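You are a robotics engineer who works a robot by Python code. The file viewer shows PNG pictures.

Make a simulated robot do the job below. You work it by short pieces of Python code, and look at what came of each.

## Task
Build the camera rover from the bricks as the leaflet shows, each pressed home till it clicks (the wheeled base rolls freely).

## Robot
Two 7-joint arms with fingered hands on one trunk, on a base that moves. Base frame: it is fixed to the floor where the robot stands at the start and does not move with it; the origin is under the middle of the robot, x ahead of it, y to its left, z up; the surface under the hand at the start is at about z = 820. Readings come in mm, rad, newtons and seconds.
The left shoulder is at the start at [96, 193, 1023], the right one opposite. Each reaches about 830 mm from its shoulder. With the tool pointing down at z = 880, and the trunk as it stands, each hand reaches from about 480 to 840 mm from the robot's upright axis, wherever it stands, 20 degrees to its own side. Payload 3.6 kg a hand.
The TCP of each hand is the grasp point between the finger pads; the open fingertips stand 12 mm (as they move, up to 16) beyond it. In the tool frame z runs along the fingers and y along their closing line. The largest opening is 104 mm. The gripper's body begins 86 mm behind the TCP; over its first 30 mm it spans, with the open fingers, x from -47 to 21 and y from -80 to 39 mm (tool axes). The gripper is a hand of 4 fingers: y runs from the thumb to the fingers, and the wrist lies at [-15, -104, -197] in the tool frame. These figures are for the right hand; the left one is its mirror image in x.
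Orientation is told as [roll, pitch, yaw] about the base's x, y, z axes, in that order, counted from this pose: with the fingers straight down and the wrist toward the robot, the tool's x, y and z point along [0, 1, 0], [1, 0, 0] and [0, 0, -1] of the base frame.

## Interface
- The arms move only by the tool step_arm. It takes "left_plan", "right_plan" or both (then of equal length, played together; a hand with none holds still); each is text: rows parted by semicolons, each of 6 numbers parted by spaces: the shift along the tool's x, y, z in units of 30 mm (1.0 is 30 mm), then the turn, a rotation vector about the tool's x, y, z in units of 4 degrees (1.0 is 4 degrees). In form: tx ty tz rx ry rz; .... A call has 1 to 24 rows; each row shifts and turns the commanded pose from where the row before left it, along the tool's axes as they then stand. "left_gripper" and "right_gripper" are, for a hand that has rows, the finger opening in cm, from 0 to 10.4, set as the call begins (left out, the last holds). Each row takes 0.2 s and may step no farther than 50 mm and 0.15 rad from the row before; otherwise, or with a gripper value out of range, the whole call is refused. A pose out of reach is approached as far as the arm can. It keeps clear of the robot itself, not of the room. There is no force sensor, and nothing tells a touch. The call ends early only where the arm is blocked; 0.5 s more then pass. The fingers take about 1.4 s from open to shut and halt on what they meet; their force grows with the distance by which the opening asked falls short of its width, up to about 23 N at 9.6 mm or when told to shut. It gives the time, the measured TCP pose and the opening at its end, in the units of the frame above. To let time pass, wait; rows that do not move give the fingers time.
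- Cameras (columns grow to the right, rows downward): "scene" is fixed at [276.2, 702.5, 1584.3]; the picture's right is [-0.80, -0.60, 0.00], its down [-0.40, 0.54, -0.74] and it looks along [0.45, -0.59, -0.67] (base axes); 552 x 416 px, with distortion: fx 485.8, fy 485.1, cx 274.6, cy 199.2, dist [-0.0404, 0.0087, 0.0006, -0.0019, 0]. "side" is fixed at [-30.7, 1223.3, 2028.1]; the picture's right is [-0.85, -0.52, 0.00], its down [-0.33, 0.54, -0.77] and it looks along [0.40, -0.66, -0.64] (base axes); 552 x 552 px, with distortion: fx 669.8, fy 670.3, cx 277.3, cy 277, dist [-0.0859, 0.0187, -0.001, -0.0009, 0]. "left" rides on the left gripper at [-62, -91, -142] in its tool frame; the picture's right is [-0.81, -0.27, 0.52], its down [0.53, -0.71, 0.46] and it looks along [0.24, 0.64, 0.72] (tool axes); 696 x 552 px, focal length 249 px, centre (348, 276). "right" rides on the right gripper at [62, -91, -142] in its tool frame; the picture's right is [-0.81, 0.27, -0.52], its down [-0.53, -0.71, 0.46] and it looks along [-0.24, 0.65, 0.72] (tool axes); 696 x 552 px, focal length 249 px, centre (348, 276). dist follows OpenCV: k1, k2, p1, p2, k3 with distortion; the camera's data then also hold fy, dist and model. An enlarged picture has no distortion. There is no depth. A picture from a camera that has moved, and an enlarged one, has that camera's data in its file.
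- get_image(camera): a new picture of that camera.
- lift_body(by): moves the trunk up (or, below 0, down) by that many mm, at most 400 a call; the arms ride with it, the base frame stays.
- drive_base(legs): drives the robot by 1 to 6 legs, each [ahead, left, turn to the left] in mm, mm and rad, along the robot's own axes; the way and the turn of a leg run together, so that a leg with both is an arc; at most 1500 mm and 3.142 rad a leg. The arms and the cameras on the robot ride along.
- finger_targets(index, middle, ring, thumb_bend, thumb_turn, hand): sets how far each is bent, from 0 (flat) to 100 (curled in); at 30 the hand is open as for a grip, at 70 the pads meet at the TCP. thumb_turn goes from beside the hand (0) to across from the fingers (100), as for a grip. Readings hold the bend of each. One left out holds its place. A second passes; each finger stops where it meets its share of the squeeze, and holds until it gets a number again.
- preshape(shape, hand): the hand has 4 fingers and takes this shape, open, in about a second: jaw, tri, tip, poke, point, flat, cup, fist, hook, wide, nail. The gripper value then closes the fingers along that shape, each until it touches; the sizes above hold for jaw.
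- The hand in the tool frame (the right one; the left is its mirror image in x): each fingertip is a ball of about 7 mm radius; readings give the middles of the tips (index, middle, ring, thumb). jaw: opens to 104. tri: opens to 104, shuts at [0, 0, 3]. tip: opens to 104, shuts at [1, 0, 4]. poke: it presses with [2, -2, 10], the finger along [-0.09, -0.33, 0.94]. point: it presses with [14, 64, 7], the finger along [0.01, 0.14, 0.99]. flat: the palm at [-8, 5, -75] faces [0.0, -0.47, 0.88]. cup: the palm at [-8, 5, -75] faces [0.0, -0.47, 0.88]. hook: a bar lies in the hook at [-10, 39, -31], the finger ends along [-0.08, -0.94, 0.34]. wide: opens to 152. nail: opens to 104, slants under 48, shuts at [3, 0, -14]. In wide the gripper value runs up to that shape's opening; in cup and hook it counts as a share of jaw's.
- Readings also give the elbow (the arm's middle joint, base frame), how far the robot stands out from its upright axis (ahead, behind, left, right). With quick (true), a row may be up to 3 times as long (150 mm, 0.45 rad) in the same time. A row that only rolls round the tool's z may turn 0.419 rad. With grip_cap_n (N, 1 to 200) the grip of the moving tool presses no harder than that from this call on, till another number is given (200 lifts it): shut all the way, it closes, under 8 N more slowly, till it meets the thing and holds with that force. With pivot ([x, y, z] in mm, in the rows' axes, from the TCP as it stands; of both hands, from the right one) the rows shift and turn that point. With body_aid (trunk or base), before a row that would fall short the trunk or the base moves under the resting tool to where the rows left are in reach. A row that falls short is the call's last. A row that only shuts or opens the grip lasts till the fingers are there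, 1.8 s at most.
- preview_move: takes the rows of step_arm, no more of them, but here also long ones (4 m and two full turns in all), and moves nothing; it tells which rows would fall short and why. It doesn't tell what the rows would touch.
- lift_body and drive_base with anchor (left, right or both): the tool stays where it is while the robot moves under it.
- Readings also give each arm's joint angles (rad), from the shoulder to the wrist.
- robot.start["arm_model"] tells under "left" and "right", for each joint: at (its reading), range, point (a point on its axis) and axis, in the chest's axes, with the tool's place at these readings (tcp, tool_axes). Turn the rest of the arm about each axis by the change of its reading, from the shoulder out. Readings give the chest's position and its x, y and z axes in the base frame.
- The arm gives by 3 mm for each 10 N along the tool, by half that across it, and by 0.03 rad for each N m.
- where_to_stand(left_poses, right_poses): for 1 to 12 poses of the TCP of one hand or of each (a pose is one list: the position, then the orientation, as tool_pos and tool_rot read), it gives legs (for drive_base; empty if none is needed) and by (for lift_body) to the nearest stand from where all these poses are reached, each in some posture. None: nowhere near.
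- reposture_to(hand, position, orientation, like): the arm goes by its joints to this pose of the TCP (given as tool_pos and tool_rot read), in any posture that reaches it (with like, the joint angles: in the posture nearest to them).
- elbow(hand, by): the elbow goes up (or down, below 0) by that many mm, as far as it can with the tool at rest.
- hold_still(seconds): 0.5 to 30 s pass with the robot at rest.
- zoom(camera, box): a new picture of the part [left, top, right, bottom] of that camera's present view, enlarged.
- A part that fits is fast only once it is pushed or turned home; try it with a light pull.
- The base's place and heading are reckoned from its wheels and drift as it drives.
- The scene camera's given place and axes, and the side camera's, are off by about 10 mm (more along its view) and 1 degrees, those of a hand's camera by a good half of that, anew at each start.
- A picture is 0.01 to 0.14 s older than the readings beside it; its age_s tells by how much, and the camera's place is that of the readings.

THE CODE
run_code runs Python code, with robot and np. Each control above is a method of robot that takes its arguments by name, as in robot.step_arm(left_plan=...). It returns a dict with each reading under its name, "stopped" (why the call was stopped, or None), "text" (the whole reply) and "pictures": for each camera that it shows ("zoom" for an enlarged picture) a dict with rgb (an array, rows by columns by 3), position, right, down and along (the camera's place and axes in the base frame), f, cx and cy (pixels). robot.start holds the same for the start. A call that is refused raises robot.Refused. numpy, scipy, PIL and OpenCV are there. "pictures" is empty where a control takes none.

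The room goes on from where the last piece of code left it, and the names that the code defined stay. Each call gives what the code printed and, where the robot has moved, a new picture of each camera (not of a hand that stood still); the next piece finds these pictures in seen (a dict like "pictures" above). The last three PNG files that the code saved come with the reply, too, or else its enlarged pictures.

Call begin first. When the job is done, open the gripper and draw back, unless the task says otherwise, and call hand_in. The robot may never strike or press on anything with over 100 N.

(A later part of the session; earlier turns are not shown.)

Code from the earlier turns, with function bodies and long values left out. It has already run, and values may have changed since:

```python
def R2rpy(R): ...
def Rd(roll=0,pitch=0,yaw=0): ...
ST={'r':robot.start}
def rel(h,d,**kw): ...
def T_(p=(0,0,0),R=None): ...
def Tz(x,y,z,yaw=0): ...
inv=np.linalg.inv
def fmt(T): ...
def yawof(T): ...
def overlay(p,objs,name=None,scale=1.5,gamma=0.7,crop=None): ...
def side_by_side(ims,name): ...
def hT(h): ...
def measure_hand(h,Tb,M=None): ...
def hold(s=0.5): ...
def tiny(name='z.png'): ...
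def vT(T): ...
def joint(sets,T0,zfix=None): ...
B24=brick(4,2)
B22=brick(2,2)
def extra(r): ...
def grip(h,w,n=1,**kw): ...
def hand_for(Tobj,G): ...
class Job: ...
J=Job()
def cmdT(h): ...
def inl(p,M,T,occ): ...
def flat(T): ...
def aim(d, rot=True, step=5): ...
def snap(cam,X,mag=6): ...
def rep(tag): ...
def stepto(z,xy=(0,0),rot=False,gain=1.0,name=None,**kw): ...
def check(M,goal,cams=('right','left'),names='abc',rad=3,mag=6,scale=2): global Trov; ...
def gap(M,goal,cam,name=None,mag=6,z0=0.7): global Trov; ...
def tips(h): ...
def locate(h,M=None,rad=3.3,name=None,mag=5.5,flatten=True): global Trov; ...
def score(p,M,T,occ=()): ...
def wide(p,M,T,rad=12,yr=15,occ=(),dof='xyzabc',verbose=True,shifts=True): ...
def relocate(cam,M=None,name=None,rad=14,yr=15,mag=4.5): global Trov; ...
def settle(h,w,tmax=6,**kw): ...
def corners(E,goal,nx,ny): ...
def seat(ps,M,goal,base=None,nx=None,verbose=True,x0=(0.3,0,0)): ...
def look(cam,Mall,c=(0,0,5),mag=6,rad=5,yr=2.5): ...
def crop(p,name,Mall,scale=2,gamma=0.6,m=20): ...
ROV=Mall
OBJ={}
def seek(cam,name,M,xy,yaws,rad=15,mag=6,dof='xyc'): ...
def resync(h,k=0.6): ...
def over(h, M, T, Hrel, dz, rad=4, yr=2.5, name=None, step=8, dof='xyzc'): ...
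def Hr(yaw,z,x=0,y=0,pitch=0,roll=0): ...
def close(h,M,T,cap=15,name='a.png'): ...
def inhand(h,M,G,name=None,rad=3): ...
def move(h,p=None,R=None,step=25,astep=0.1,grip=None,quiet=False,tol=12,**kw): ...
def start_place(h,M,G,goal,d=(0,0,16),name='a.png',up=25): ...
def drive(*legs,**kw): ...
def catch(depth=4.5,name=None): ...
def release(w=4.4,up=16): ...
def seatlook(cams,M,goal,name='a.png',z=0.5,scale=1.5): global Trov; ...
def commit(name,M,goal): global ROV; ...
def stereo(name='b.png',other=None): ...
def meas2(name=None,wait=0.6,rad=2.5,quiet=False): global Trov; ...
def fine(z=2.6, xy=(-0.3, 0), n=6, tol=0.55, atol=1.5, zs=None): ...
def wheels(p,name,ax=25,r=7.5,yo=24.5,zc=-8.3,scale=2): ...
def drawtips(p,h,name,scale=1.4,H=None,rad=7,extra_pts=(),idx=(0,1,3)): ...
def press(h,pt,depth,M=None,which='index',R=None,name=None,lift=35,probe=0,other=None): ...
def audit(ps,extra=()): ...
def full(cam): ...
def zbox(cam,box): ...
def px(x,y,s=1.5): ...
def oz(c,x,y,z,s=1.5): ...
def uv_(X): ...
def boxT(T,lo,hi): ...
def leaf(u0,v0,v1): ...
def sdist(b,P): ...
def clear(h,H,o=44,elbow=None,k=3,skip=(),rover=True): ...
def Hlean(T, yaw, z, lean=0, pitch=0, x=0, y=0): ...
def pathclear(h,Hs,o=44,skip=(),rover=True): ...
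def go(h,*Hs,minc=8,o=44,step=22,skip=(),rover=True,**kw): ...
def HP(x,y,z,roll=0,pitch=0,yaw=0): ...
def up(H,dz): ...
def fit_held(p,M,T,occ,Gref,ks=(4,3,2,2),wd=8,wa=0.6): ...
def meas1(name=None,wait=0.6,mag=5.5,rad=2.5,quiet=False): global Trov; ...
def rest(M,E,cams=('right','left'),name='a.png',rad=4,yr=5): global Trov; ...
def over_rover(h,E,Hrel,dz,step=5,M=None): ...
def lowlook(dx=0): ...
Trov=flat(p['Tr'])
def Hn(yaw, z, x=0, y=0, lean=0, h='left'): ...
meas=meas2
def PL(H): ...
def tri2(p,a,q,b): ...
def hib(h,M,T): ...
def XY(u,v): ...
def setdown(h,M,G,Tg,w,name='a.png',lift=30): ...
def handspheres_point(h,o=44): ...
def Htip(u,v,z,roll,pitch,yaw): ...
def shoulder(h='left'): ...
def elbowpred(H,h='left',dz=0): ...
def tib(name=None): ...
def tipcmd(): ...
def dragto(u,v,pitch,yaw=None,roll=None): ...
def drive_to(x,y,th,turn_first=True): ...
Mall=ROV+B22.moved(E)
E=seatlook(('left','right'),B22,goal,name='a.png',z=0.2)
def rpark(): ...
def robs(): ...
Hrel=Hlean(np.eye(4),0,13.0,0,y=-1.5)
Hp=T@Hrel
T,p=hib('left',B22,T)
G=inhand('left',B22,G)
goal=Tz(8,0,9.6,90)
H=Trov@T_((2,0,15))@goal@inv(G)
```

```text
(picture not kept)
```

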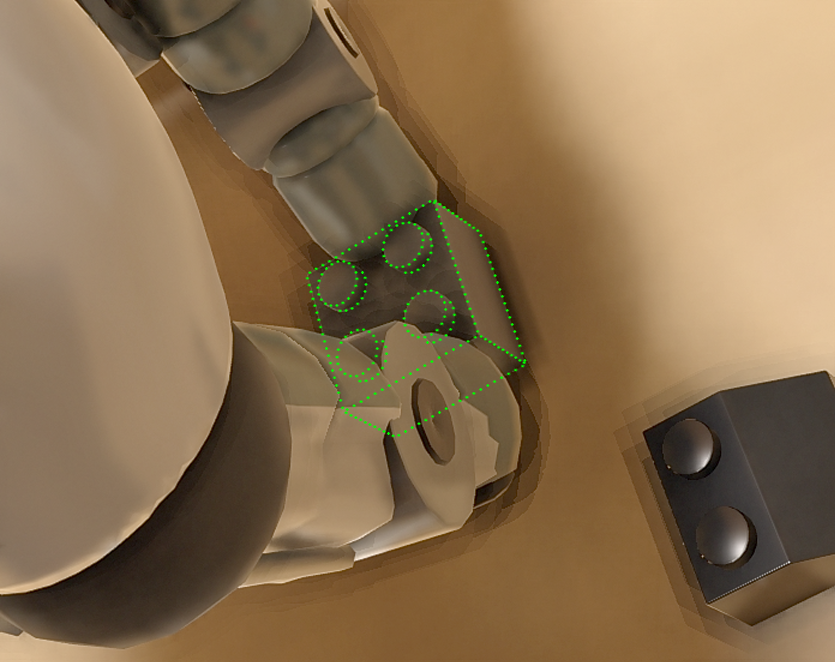

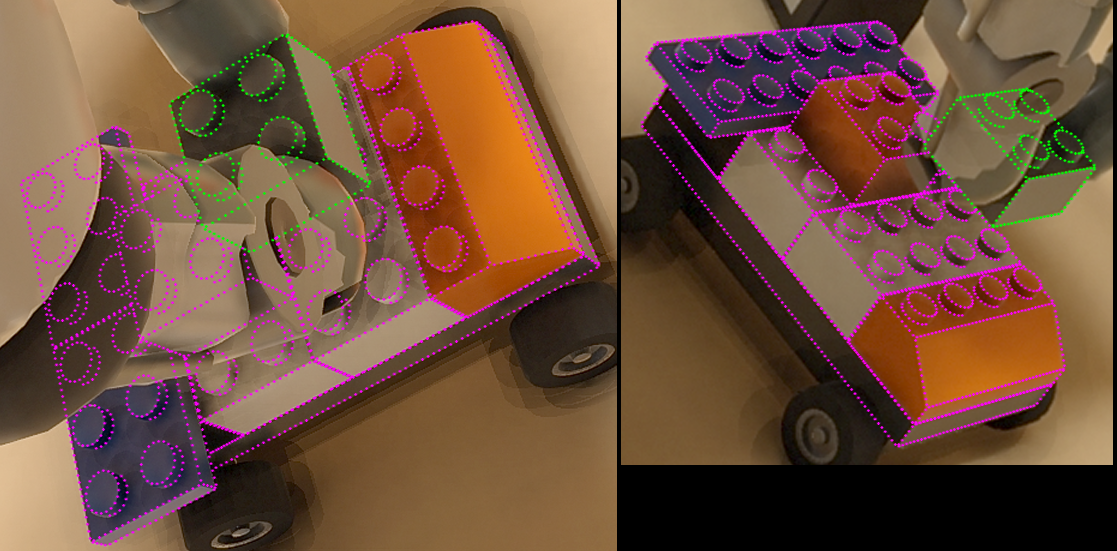

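```python
tiny()
stepto(12,(2.0,0),gain=0.9)
stepto(7.5,(1.3,0),gain=0.8)
stepto(4.8,(0.7,0),gain=0.6,rot=np.abs(J.a).max()>1.5)
stepto(2.9,(0.3,0),gain=0.6,name='a.png')
```

```text
err [ 2.43  0.28 12.32] ang [-0.2 -0.3 -0.1] | cmdz 869.6 inhand [ 1.2  1.2 13.3] rover [802.2 -45.8 835.4] -103.8 sc 0.58 0.45 0.46 0.73
err [0.97 0.19 7.26] ang [-0.1 -0.3 -0. ] | cmdz 864.8 inhand [ 1.2  1.2 13.4] rover [803.1 -45.8 836.3] -103.8 sc 0.58 0.43 0.44 0.68
err [0.78 0.39 5.43] ang [-1.  -0.1 -0.5] | cmdz 862.3 inhand [ 1.3  1.4 13.2] rover [802.4 -45.5 835.8] -103.7 sc 0.58 0.40 0.44 0.68
err [0.78 0.38 2.4 ] ang [-1.2 -0.2 -0.5] | cmdz 859.8 inhand [ 1.3  1.4 13.2] rover [803.  -46.3 836.8] -103.9 sc 0.55 0.38 0.40 0.66
at 1107 s; pictures: scene, left, side, z.png, a.png
```

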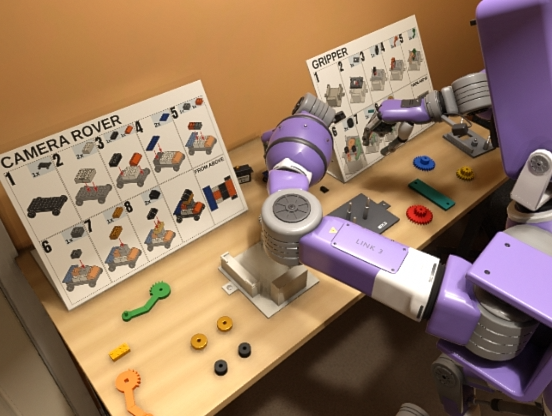

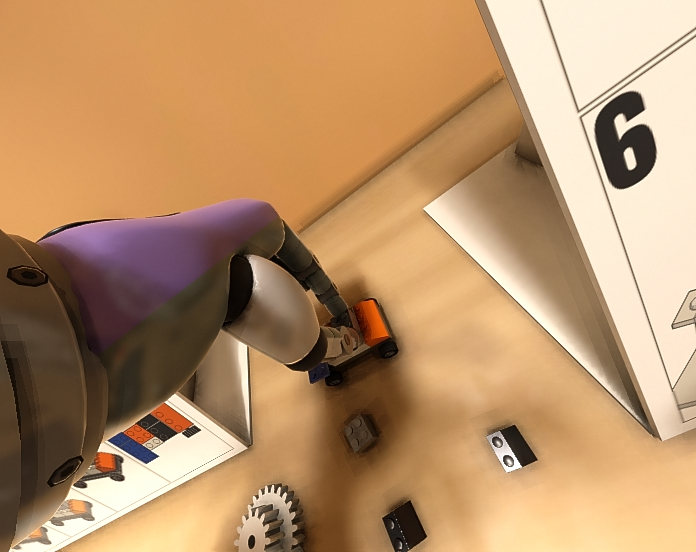

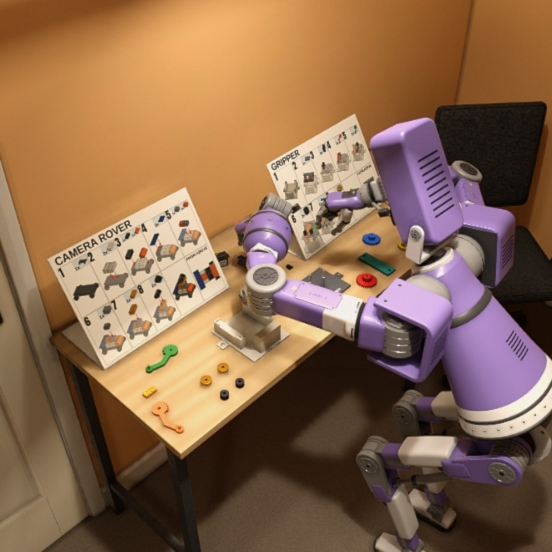

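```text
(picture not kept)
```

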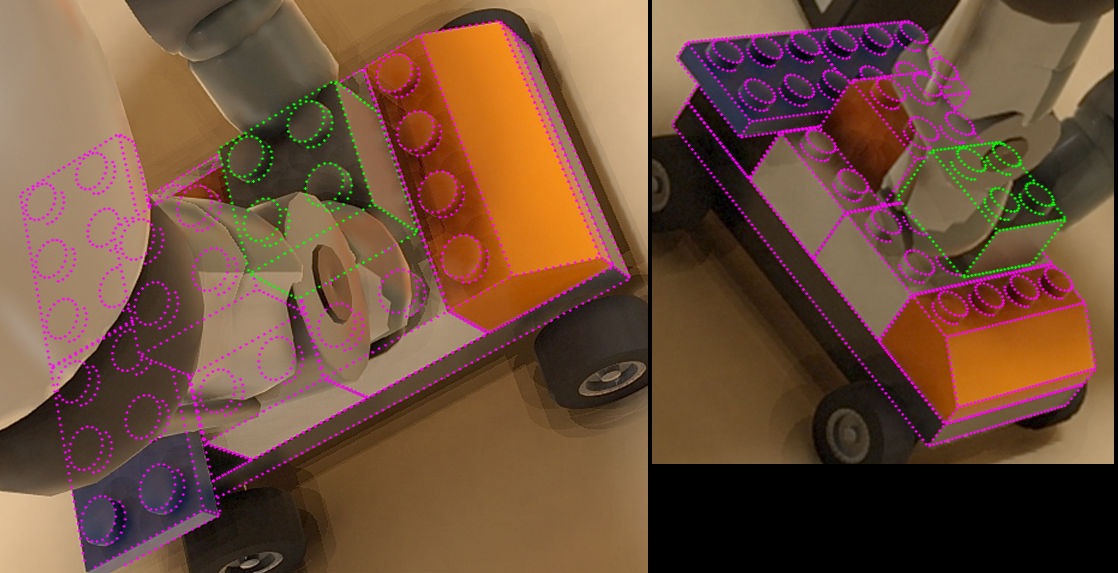

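```python
tiny()
stepto(1.8,(0.05,0),gain=1.0)
assert np.hypot(*J.e[:2])<0.75
stepto(0.4,(0.1,0),gain=0.5)
rel('left',[0,0,-1.3],quiet=True); meas('a.png')
```

```text
err [ 0.13 -0.41  1.63] ang [-1.1 -0.1 -0.5] | cmdz 859.2 inhand [ 1.3  1.4 13.1] rover [802.9 -46.8 836. ] -103.8 sc 0.54 0.39 0.40 0.64
err [ 0.08 -0.42  1.68] ang [-0.8  0.  -0.5] | cmdz 858.0 inhand [ 1.4  1.4 12.9] rover [803.  -46.8 835.9] -103.8 sc 0.58 0.38 0.38 0.63
err [ 0.05 -0.32  1.57] ang [-0.4 -0.5 -0.7] | cmdz 856.7 inhand [ 1.4  1.4 12.8] rover [803.1 -45.7 835.2] -103.8 sc 0.57 0.38 0.38 0.64
at 1111 s; pictures: scene, side, z.png, a.png
```

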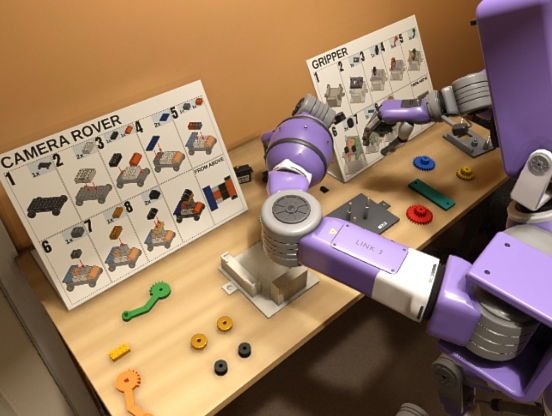

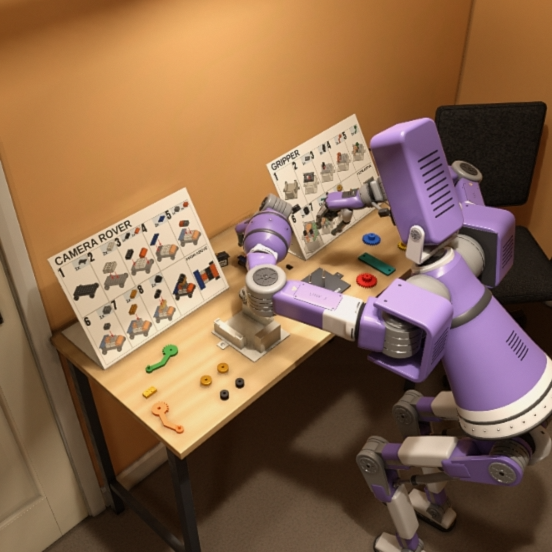

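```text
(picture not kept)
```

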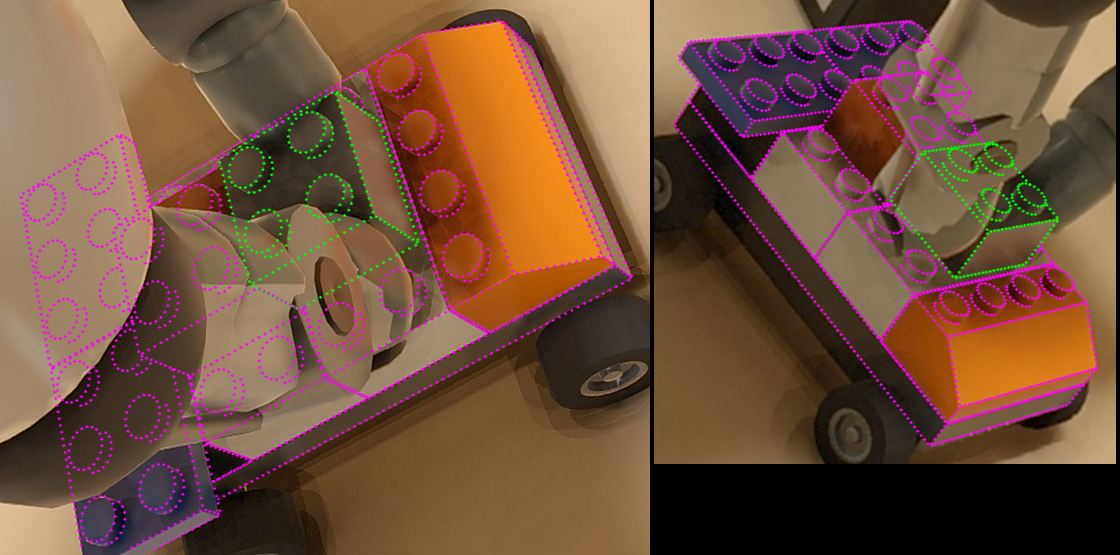

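```python
tiny()
rel('left',flat(Trov)[:3,:3]@[0,0.9,0]+[0,0,-0.6],quiet=True); meas('a.png')
```

```text
err [-0.06  0.03  1.32] ang [-1.   0.3 -0. ] | cmdz 856.1 inhand [ 1.4  0.8 12.5] rover [802.8 -46.1 837.1] -103.8 sc 0.56 0.39 0.38 0.63
at 1112 s; pictures: scene, side, z.png, a.png
```

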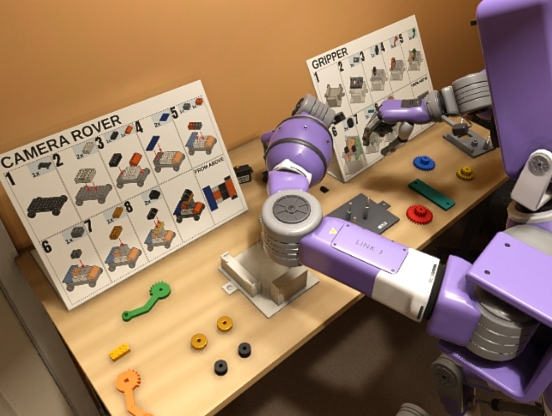

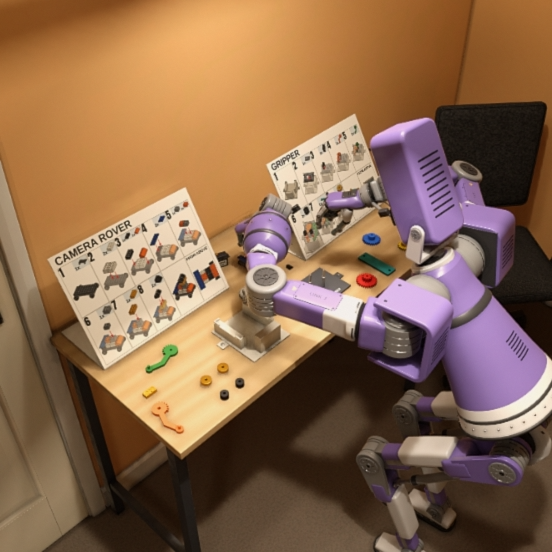

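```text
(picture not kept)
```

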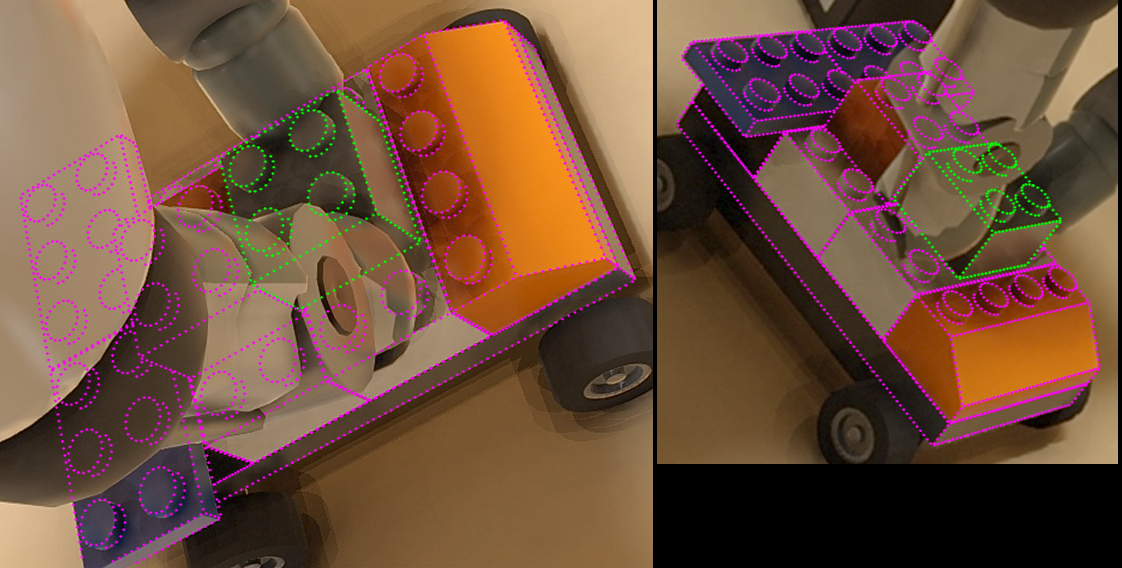

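```python
tiny()
rel('left',[0,0,2.5],quiet=True)
release(3.0,up=20)
settle('left',4.4,grip_cap_n=200)
E=rest(B22,J.rel,cams=('left','right'),name=None,rad=2.5,yr=2.5)
assert np.hypot(*(E[:2,3]-goal[:2,3]))<0.6
Mall=ROV+B22.moved(E)
press('left',(8.3,-2.2,9.6+11.3+0.9),14,M=Mall,which='index',R=Rd(0,0,yawof(Trov)+90),name='b.png',other='right')
E=seatlook(('left','right'),B22,goal,name='a.png',z=0.2); print(fmt(Trov))
```

```text
opening 30.6 tips [[-0.4, 22.0, 4.5], [0.1, -22.4, 3.2]]
opening 44.2 tips [[-0.8, 29.2, 4.7], [0.6, -29.9, 2.9]]
rests at xyz 8.01 -0.10 10.99 rpy 0.31 1.42 90.00 [np.float64(0.81), np.float64(0.65)]
tip was over point by [0.  0.2 2.7] lag 11.7 tip [ 0.2 27.8  3.8]
seat z -0.08 tilt -0.5 -0.1 (16,-8):0.00 (0,-8):-0.02 (16,8):-0.13 (0,8):-0.15 sc [np.float64(0.78), np.float64(0.68)]
xyz 804.53 -47.50 837.08 rpy 0.00 0.00 -103.98
at 1129 s; pictures: scene, left, side, z.png, b.png, a.png
```

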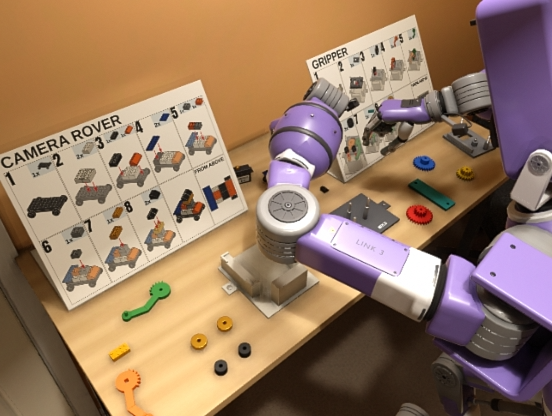

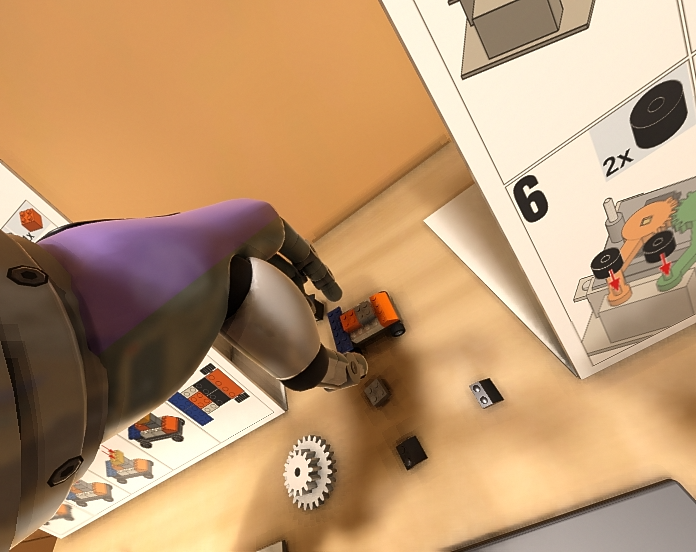

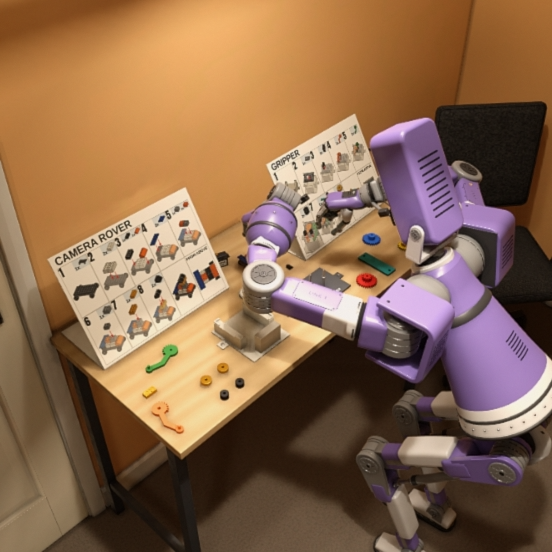

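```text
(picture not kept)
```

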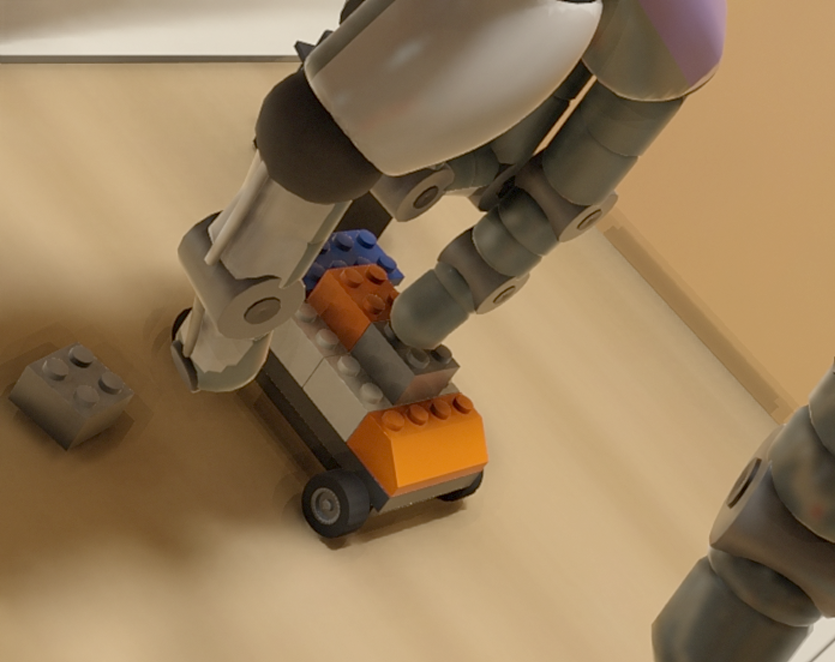

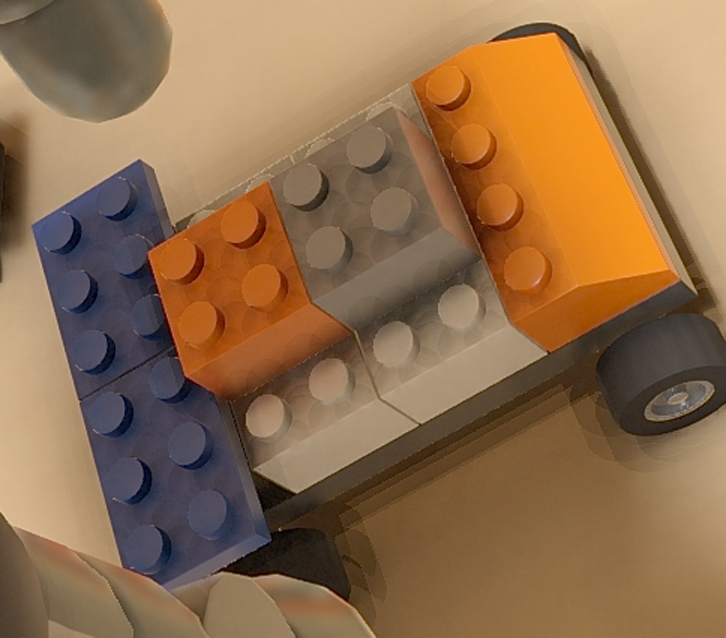

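```python
tiny()
commit('grey1',B22,goal)
settle('left',3.0)
im=seek('left','grey2',B22,OBJ['grey2'][:2,3],np.arange(-8,9,2.5),rad=8)
T=OBJ['grey2']; Hrel=Hlean(np.eye(4),-90,13.0,0); Hp=T@Hrel
print(clear('left',Hp,30,None,4))
go('left',HP(765,-25,925,0,0,-45),up(Hp,75),up(Hp,35),o=30)
T=over('left',B22,T,Hrel,12,rad=8,yr=5)
T=over('left',B22,T,Hrel,4,rad=3,step=4)
T=over('left',B22,T,Hrel,0.4,rad=3,step=4)
T,p=hib('left',B22,T); overlay(p,[(B22,T)],'a.png',1.2,0.6)
```

```text
opening 30.0 tips [[-0.1, 21.8, 4.2], [0.5, -21.4, 3.3]]
grey2 xyz 749.31 -16.72 820.00 rpy 0.00 0.00 1.34 score 0.78
[(8.9, 'rover', 'm2'), (12.7, 'gear', 't2'), (19.0, 'table', 't2'), (64.9, 'servo', 'm2')]
left at [750.4 -16.3 867.2] path min (24.8, 'rover', 'itip') now [(23.7, 'rover', 'itip'), (29.7, 'gear', 'ttip')] q [ 2.1  0.4 -1.2  1.3  1.8 -1.3 -0.7]
brick xyz 747.55 -17.66 818.71 rpy 0.00 0.00 1.46 score 0.92 hand in brick [ 1.9  1.1 49.5]
brick xyz 747.76 -17.12 818.86 rpy 0.00 0.00 1.56 score 0.79 hand in brick [-0.5 -0.5 24.3]
brick xyz 748.25 -18.34 819.05 rpy 0.00 0.00 1.46 score 0.85 hand in brick [-0.3  0.8 17.7]
hand in brick [ 0.46 -0.38 13.12] brick xyz 747.52 -17.17 819.47 rpy 0.00 0.00 1.40 sc 0.86 cmd [748.8 -17.9 831.4] pose [748.9 -18.  831.2]
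at 1142 s; pictures: scene, left, side, z.png, a.png
```

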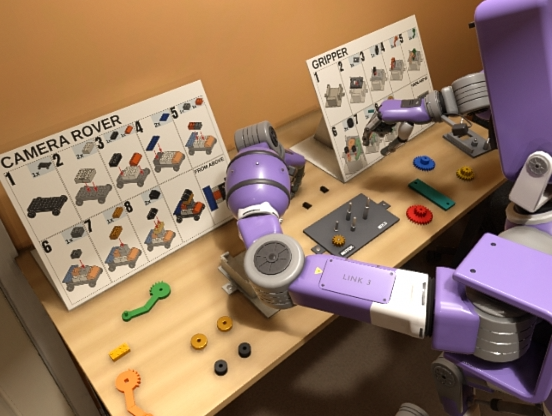

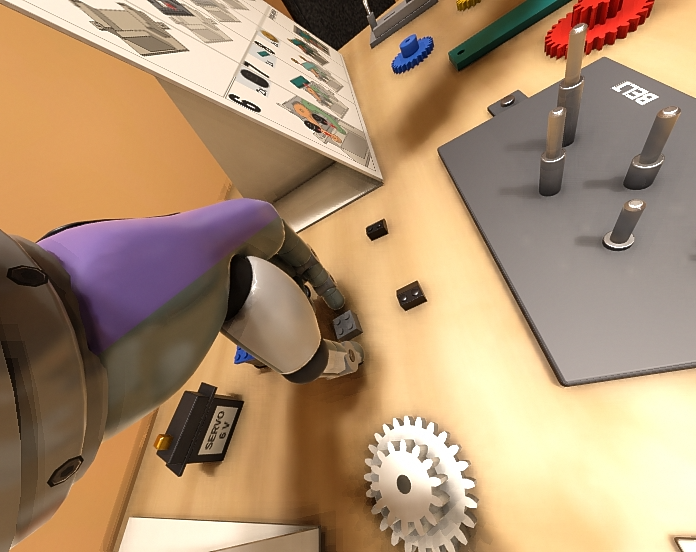

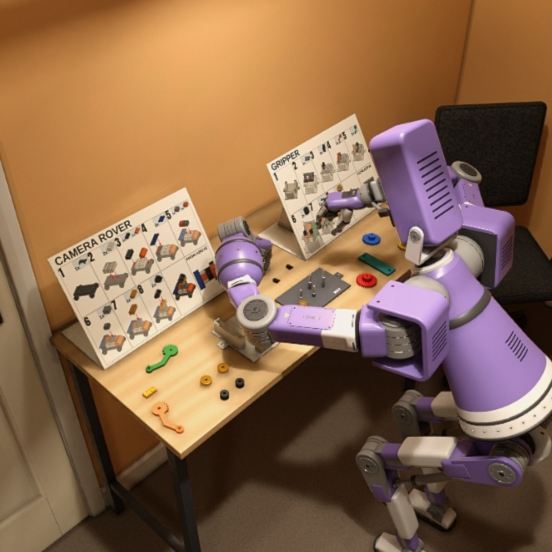

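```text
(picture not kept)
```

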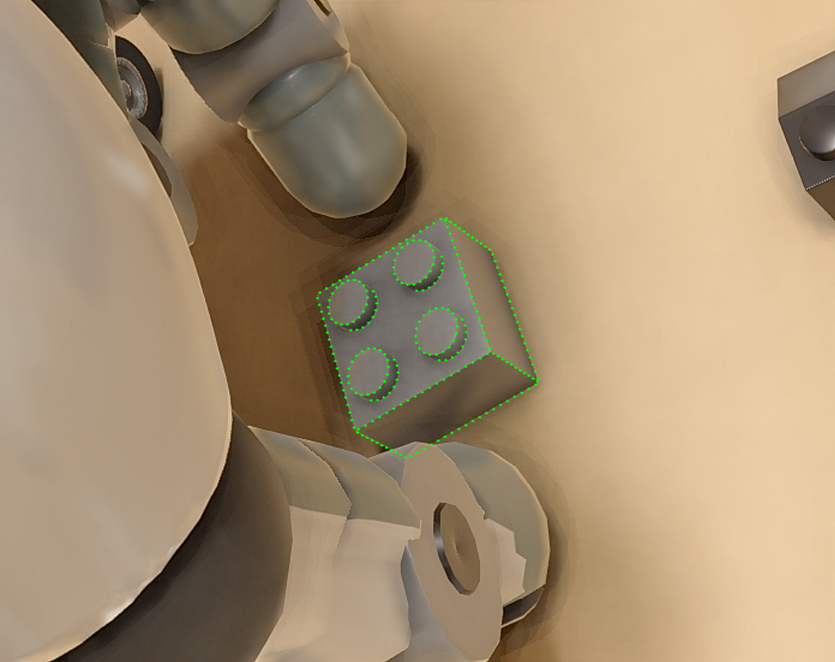

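```python
tiny()
G=close('left',B22,T,cap=10,name='b.png')
rel('left',[0,0,10],step=5,quiet=True); G=inhand('left',B22,G)
assert abs(G[2,3]-13.5)<2
goal=Tz(8,0,19.2,180); H=Trov@T_((0,0,9))@goal@inv(G)
go('left',up(cmdT('left'),65),HP(775,-25,912,0,0,-50),up(H,25),o=16)
start_place('left',B22,G,goal,d=(-1.5,0.7,9),name='a.png',up=14)
```

```text
opening 10.3 tips [[-2.1, 10.5, 4.0], [0.2, -15.3, 2.5]]
in hand xyz -0.45 -0.89 13.52 rpy -179.71 0.31 2.78 score 0.66
in hand xyz -1.14 -0.59 13.51 rpy -178.97 -0.47 -0.06 score 0.61 open 10.5
left at [802.1 -52.8 905.2] path min (22.0, 'rover', 'm2') now [(36.6, 'rover', 'ttip'), (56.9, 'servo', 'itip')] q [ 2.2  0.3 -1.4  1.4  1.  -1.3  1. ]
hand goal [804.2 -53.1 878.8] [  0.5  -1.  -14. ]
wide: xyz 802.93 -46.96 836.04 rpy -0.06 -0.04 -104.03 score 0.63
in hand xyz -0.88 -0.43 13.83 rpy -177.96 -0.85 0.40 score 0.62 open 11.3
err [-0.33 -0.97  9.88] ang [-0.6 -0.4  0.2] | cmdz 878.1 inhand [-1.2 -1.1 12.9] rover [803.2 -46.1 835.7] -103.9 sc 0.62 0.54 0.48 0.72
at 1154 s; pictures: scene, left, side, z.png, b.png, a.png
```

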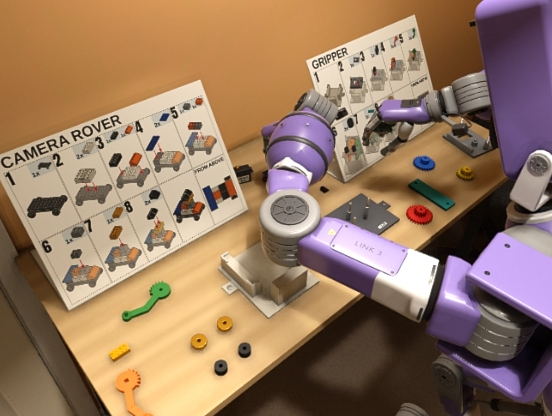

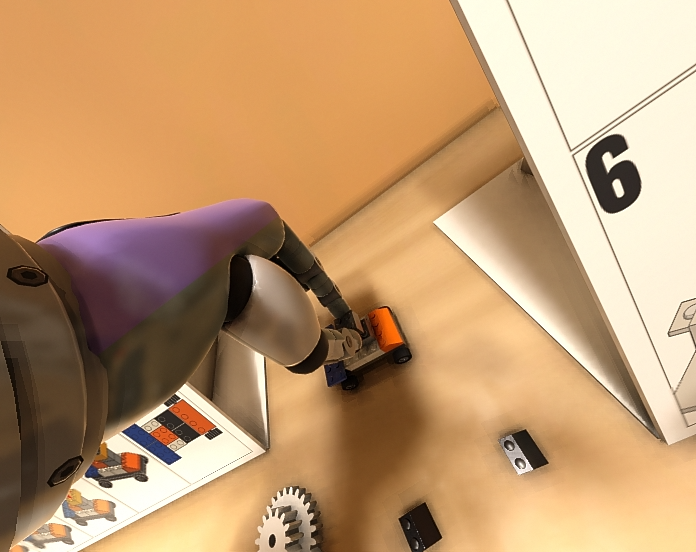

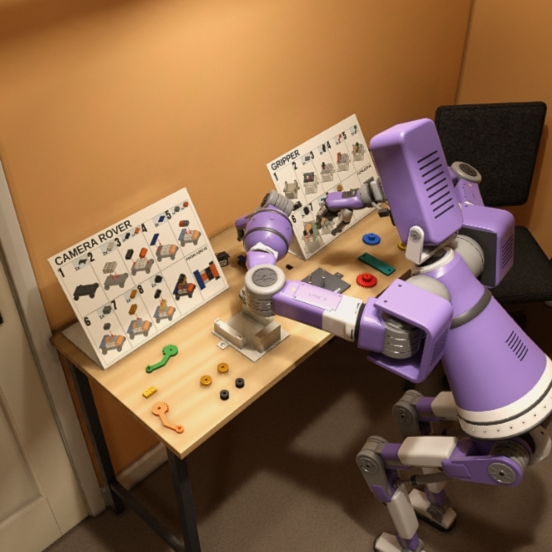

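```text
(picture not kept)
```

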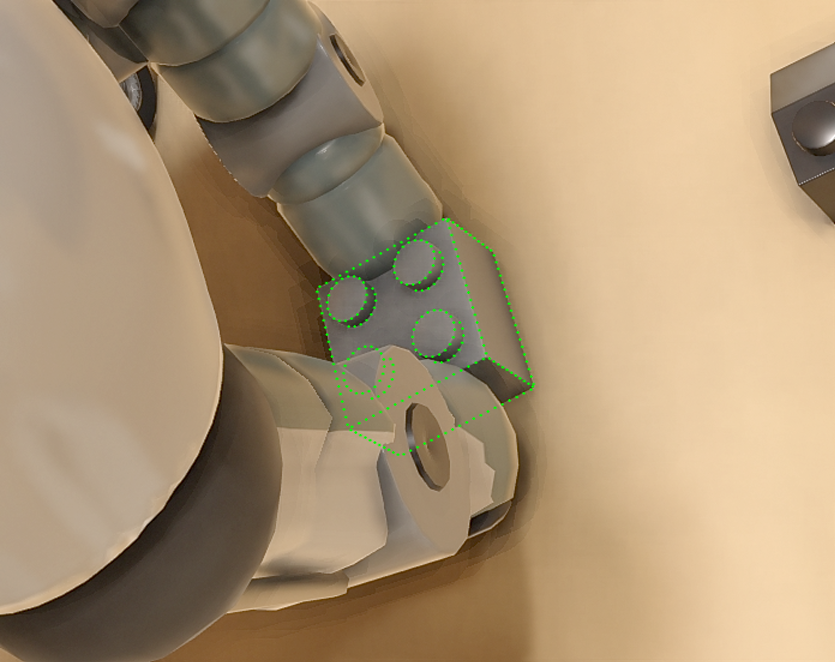

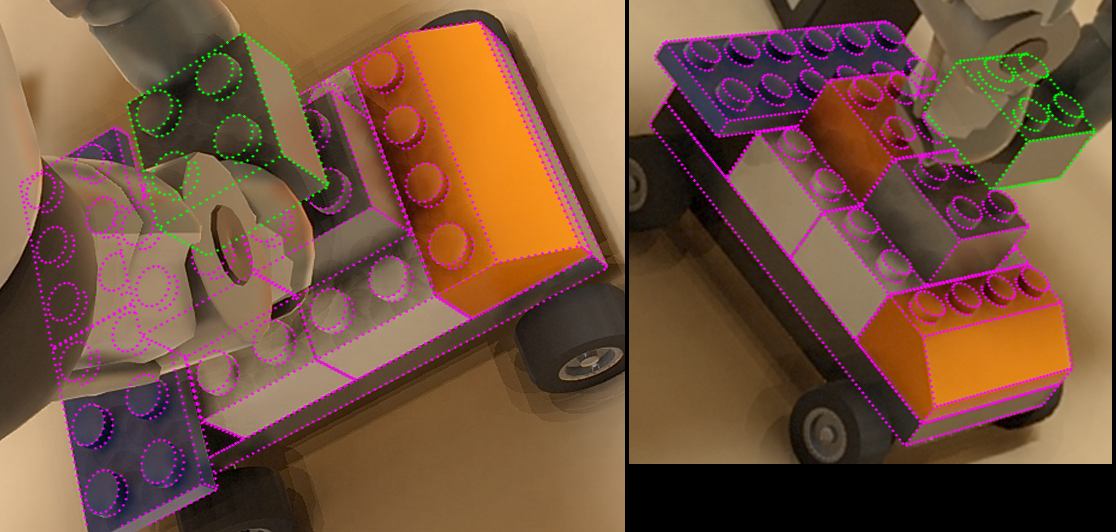

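```python
tiny()
stepto(6.5,(0,0),gain=0.9)
stepto(4.2,(0,0),gain=0.6,rot=np.abs(J.a).max()>1.5)
stepto(2.5,(0,0),gain=0.6)
if np.hypot(*J.e[:2])>0.6: stepto(J.e[2]-0.3,(0,0),gain=1.0)
assert np.hypot(*J.e[:2])<0.75
stepto(0.5,(0,0),gain=0.5)
rel('left',[0,0,-1.3],quiet=True); meas('a.png')
```

```text
err [-0.44  0.47  6.83] ang [-0.6 -0.5  0.2] | cmdz 874.7 inhand [-1.2 -1.  13. ] rover [802.8 -45.6 836.6] -103.9 sc 0.62 0.53 0.45 0.72
err [-0.51 -0.25  4.14] ang [-0.2 -0.3 -3.1] | cmdz 872.1 inhand [-0.5 -1.1 13.1] rover [803.5 -45.6 835.9] -104.1 sc 0.63 0.51 0.48 0.71
err [0.8  0.64 2.73] ang [ 0.5 -0.5 -0.2] | cmdz 870.4 inhand [-1.2 -1.  13.2] rover [802.6 -47.1 836.1] -104.0 sc 0.59 0.48 0.46 0.71
err [ 0.11 -0.13  1.74] ang [ 0.4 -0.6 -0.2] | cmdz 870.1 inhand [-1.2 -0.9 13.3] rover [803.  -46.9 836.1] -103.9 sc 0.62 0.49 0.46 0.70
err [ 0.15 -0.11  1.74] ang [ 0.2 -0.6 -0.2] | cmdz 868.9 inhand [-1.2 -1.  13.3] rover [803.  -46.8 836.1] -104.0 sc 0.60 0.48 0.46 0.69
err [-0.05  0.04  1.23] ang [ 0.1 -0.3  0. ] | cmdz 867.6 inhand [-1.1 -0.9 12.8] rover [803.2 -46.8 835.8] -104.2 sc 0.63 0.48 0.46 0.69
at 1161 s; pictures: scene, left, side, z.png, a.png
```

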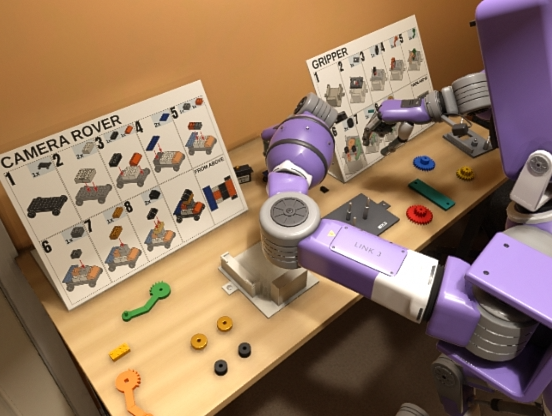

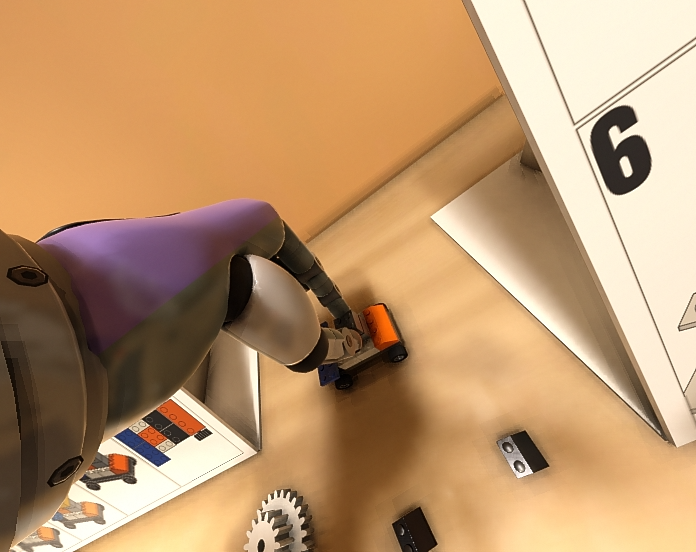

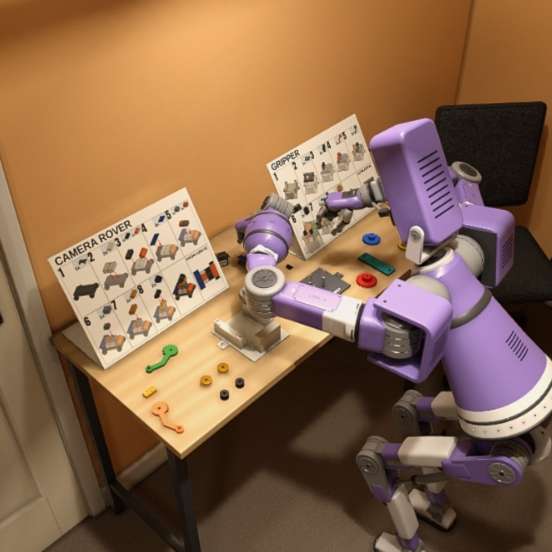

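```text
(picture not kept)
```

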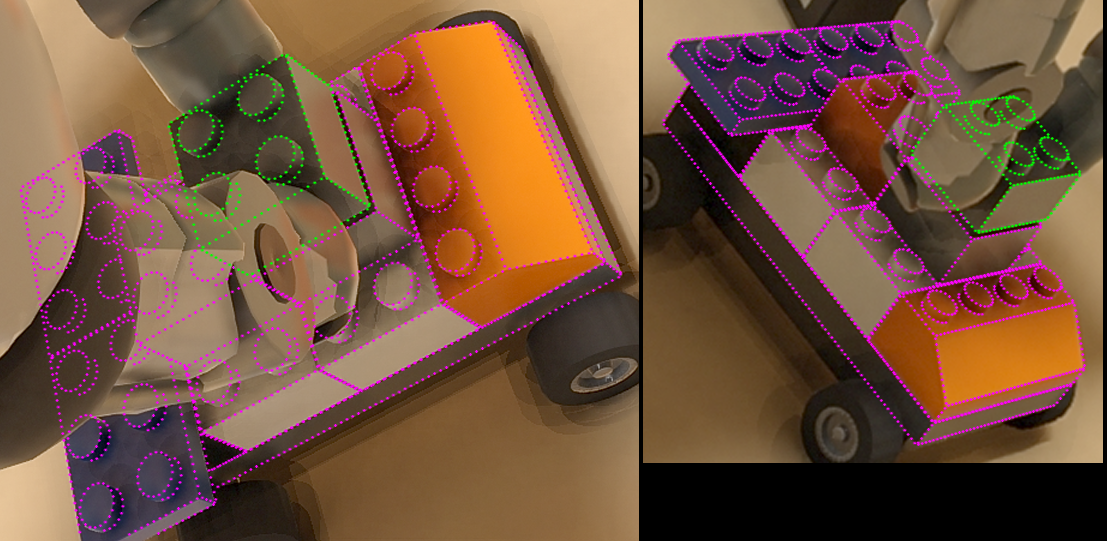

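```python
tiny()
rel('left',[0,0,2.0],quiet=True)
release(3.0,up=20)
settle('left',4.4,grip_cap_n=200)
E=rest(B22,J.rel,cams=('left','right'),name=None,rad=2.5,yr=2.5)
assert np.hypot(*(E[:2,3]-goal[:2,3]))<0.6
Mall=ROV+B22.moved(E)
press('left',(8.0,-2.4,19.2+11.3+0.9),14,M=Mall,which='index',R=Rd(0,0,yawof(Trov)+90),name='b.png',other='right')
E=seatlook(('left','right'),B22,goal,name='a.png',z=0.2); print(fmt(Trov))
```

```text
opening 27.1 tips [[-0.4, 22.0, 5.1], [-0.3, -23.2, 3.1]]
opening 42.5 tips [[-0.5, 28.6, 3.5], [0.7, -30.4, 2.6]]
rests at xyz 7.99 -0.06 20.51 rpy -0.02 0.48 -179.82 [np.float64(0.85), np.float64(0.81)]
tip was over point by [-1.2  0.3  2.9] lag 13.3 tip [ 0.3 27.6  3.9]
seat z -0.12 tilt -0.6 -0.2 (16,8):-0.17 (16,-8):-0.01 (0,8):-0.23 (0,-8):-0.07 sc [np.float64(0.81), np.float64(0.76)]
xyz 802.89 -46.87 836.02 rpy 0.00 0.00 -104.29
at 1178 s; pictures: scene, left, side, z.png, b.png, a.png
```

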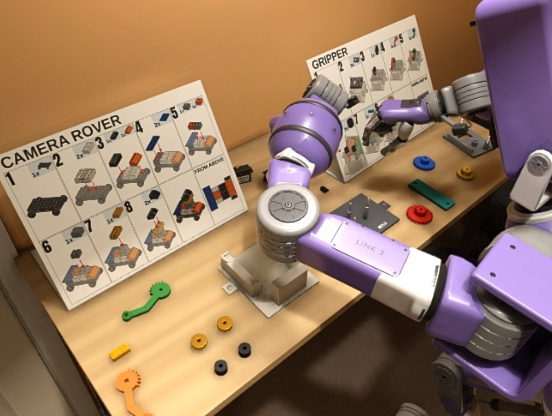

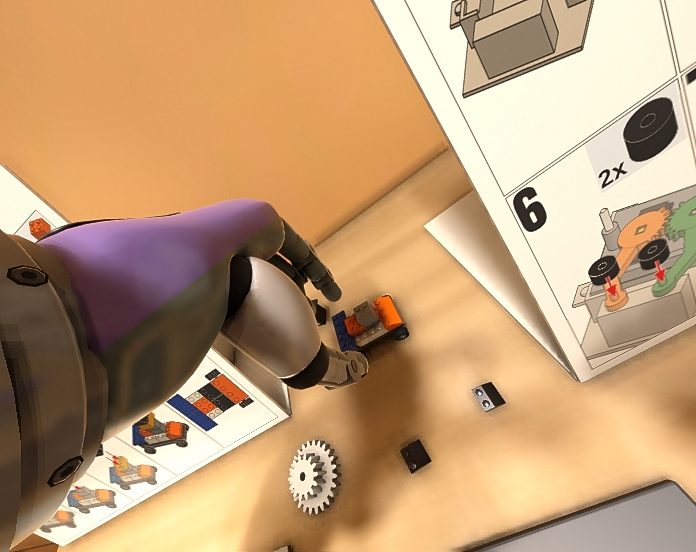

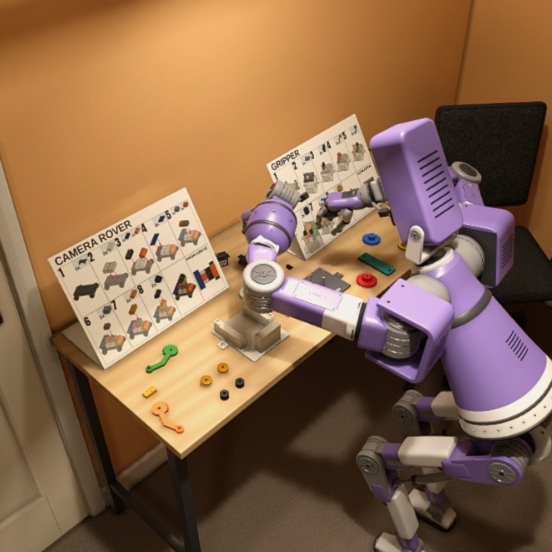

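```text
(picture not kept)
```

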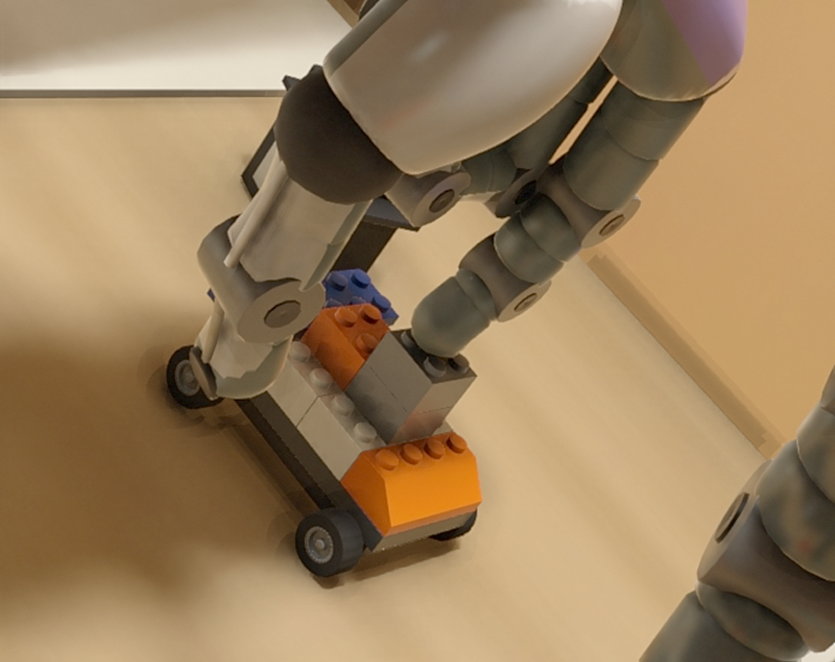

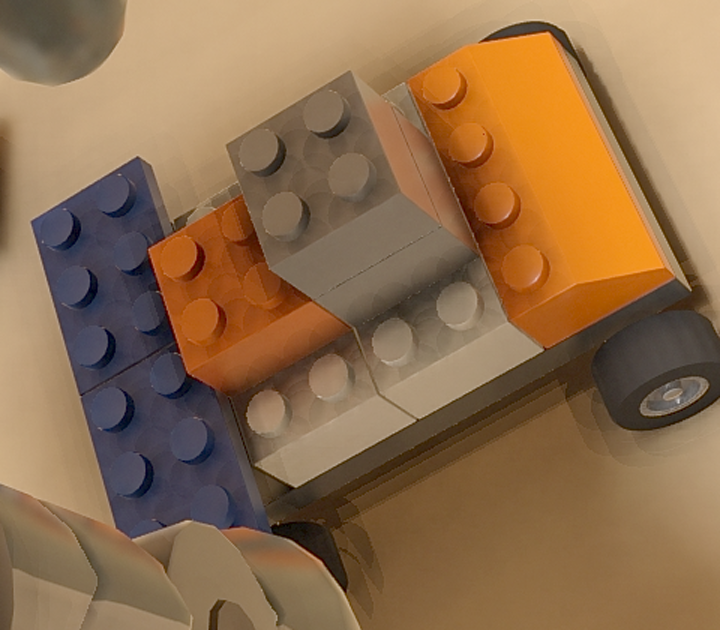

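```python
tiny()
commit('grey2',B22,goal); Trov_ref=Trov.copy()
rpark()
go('left',up(cmdT('left'),30),HP(700,90,980,0,0,-20),HP(650,200,990,0,0,-25))
drive_to(125,240,-0.10)
print(clear('right',hT('right'),30,ST['r']['right_elbow']),clear('left',hT('left'),44,ST['r']['left_elbow']))
im=seek('left','yellow',B24,OBJ['yellow'][:2,3],np.arange(70,87,2.5),rad=12); side_by_side([im],'a.png')
T=OBJ['yellow']; Hrel=Hlean(np.eye(4),180,12.8,0); Hp=T@Hrel; E,d=elbowpred(Hp); print(np.degrees(R2rpy(Hp[:3,:3])).round(),E.round(),d,clear('left',Hp,44,E,4))
```

```text
right at [ 590.5 -270.2 1000.1] path min (92.4, 'gleaf', 'itip') now [(96.1, 'gstrut', 'm4'), (99.0, 'table', 'itip')] q [ 2.2  1.2 -0.9  2.2  1.4 -1.7  0.8]
left at [651.1 198.9 990.4] path min (39.8, 'rover', 'itip') now [(99.0, 'table', 'itip'), (105.4, 'fixture', 'itip')] q [ 2.3  1.2 -1.1  2.1  1.5 -1.5  0.6]
[] [130.1, 233.7, -0.099]
[(99.0, 'table', 'itip'), (110.3, 'pegs', 'itip'), (164.3, 'board', 'ttip')] [(99.0, 'table', 'itip'), (152.9, 'fixture', 'itip'), (177.6, 'green', 'itip')]
yellow xyz 755.10 501.43 820.00 rpy 0.00 0.00 69.09 score 0.09
[   0.    0. -111.] [ 519.  558. 1031.] 594.3059270627824 [(18.8, 'table', 't2'), (27.3, 'green', 'itip'), (108.0, 'rleaf', 'm6'), (108.1, 'rfoot', 'm6')]
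at 1188 s; pictures: scene, right, left, side, z.png, a.png
```

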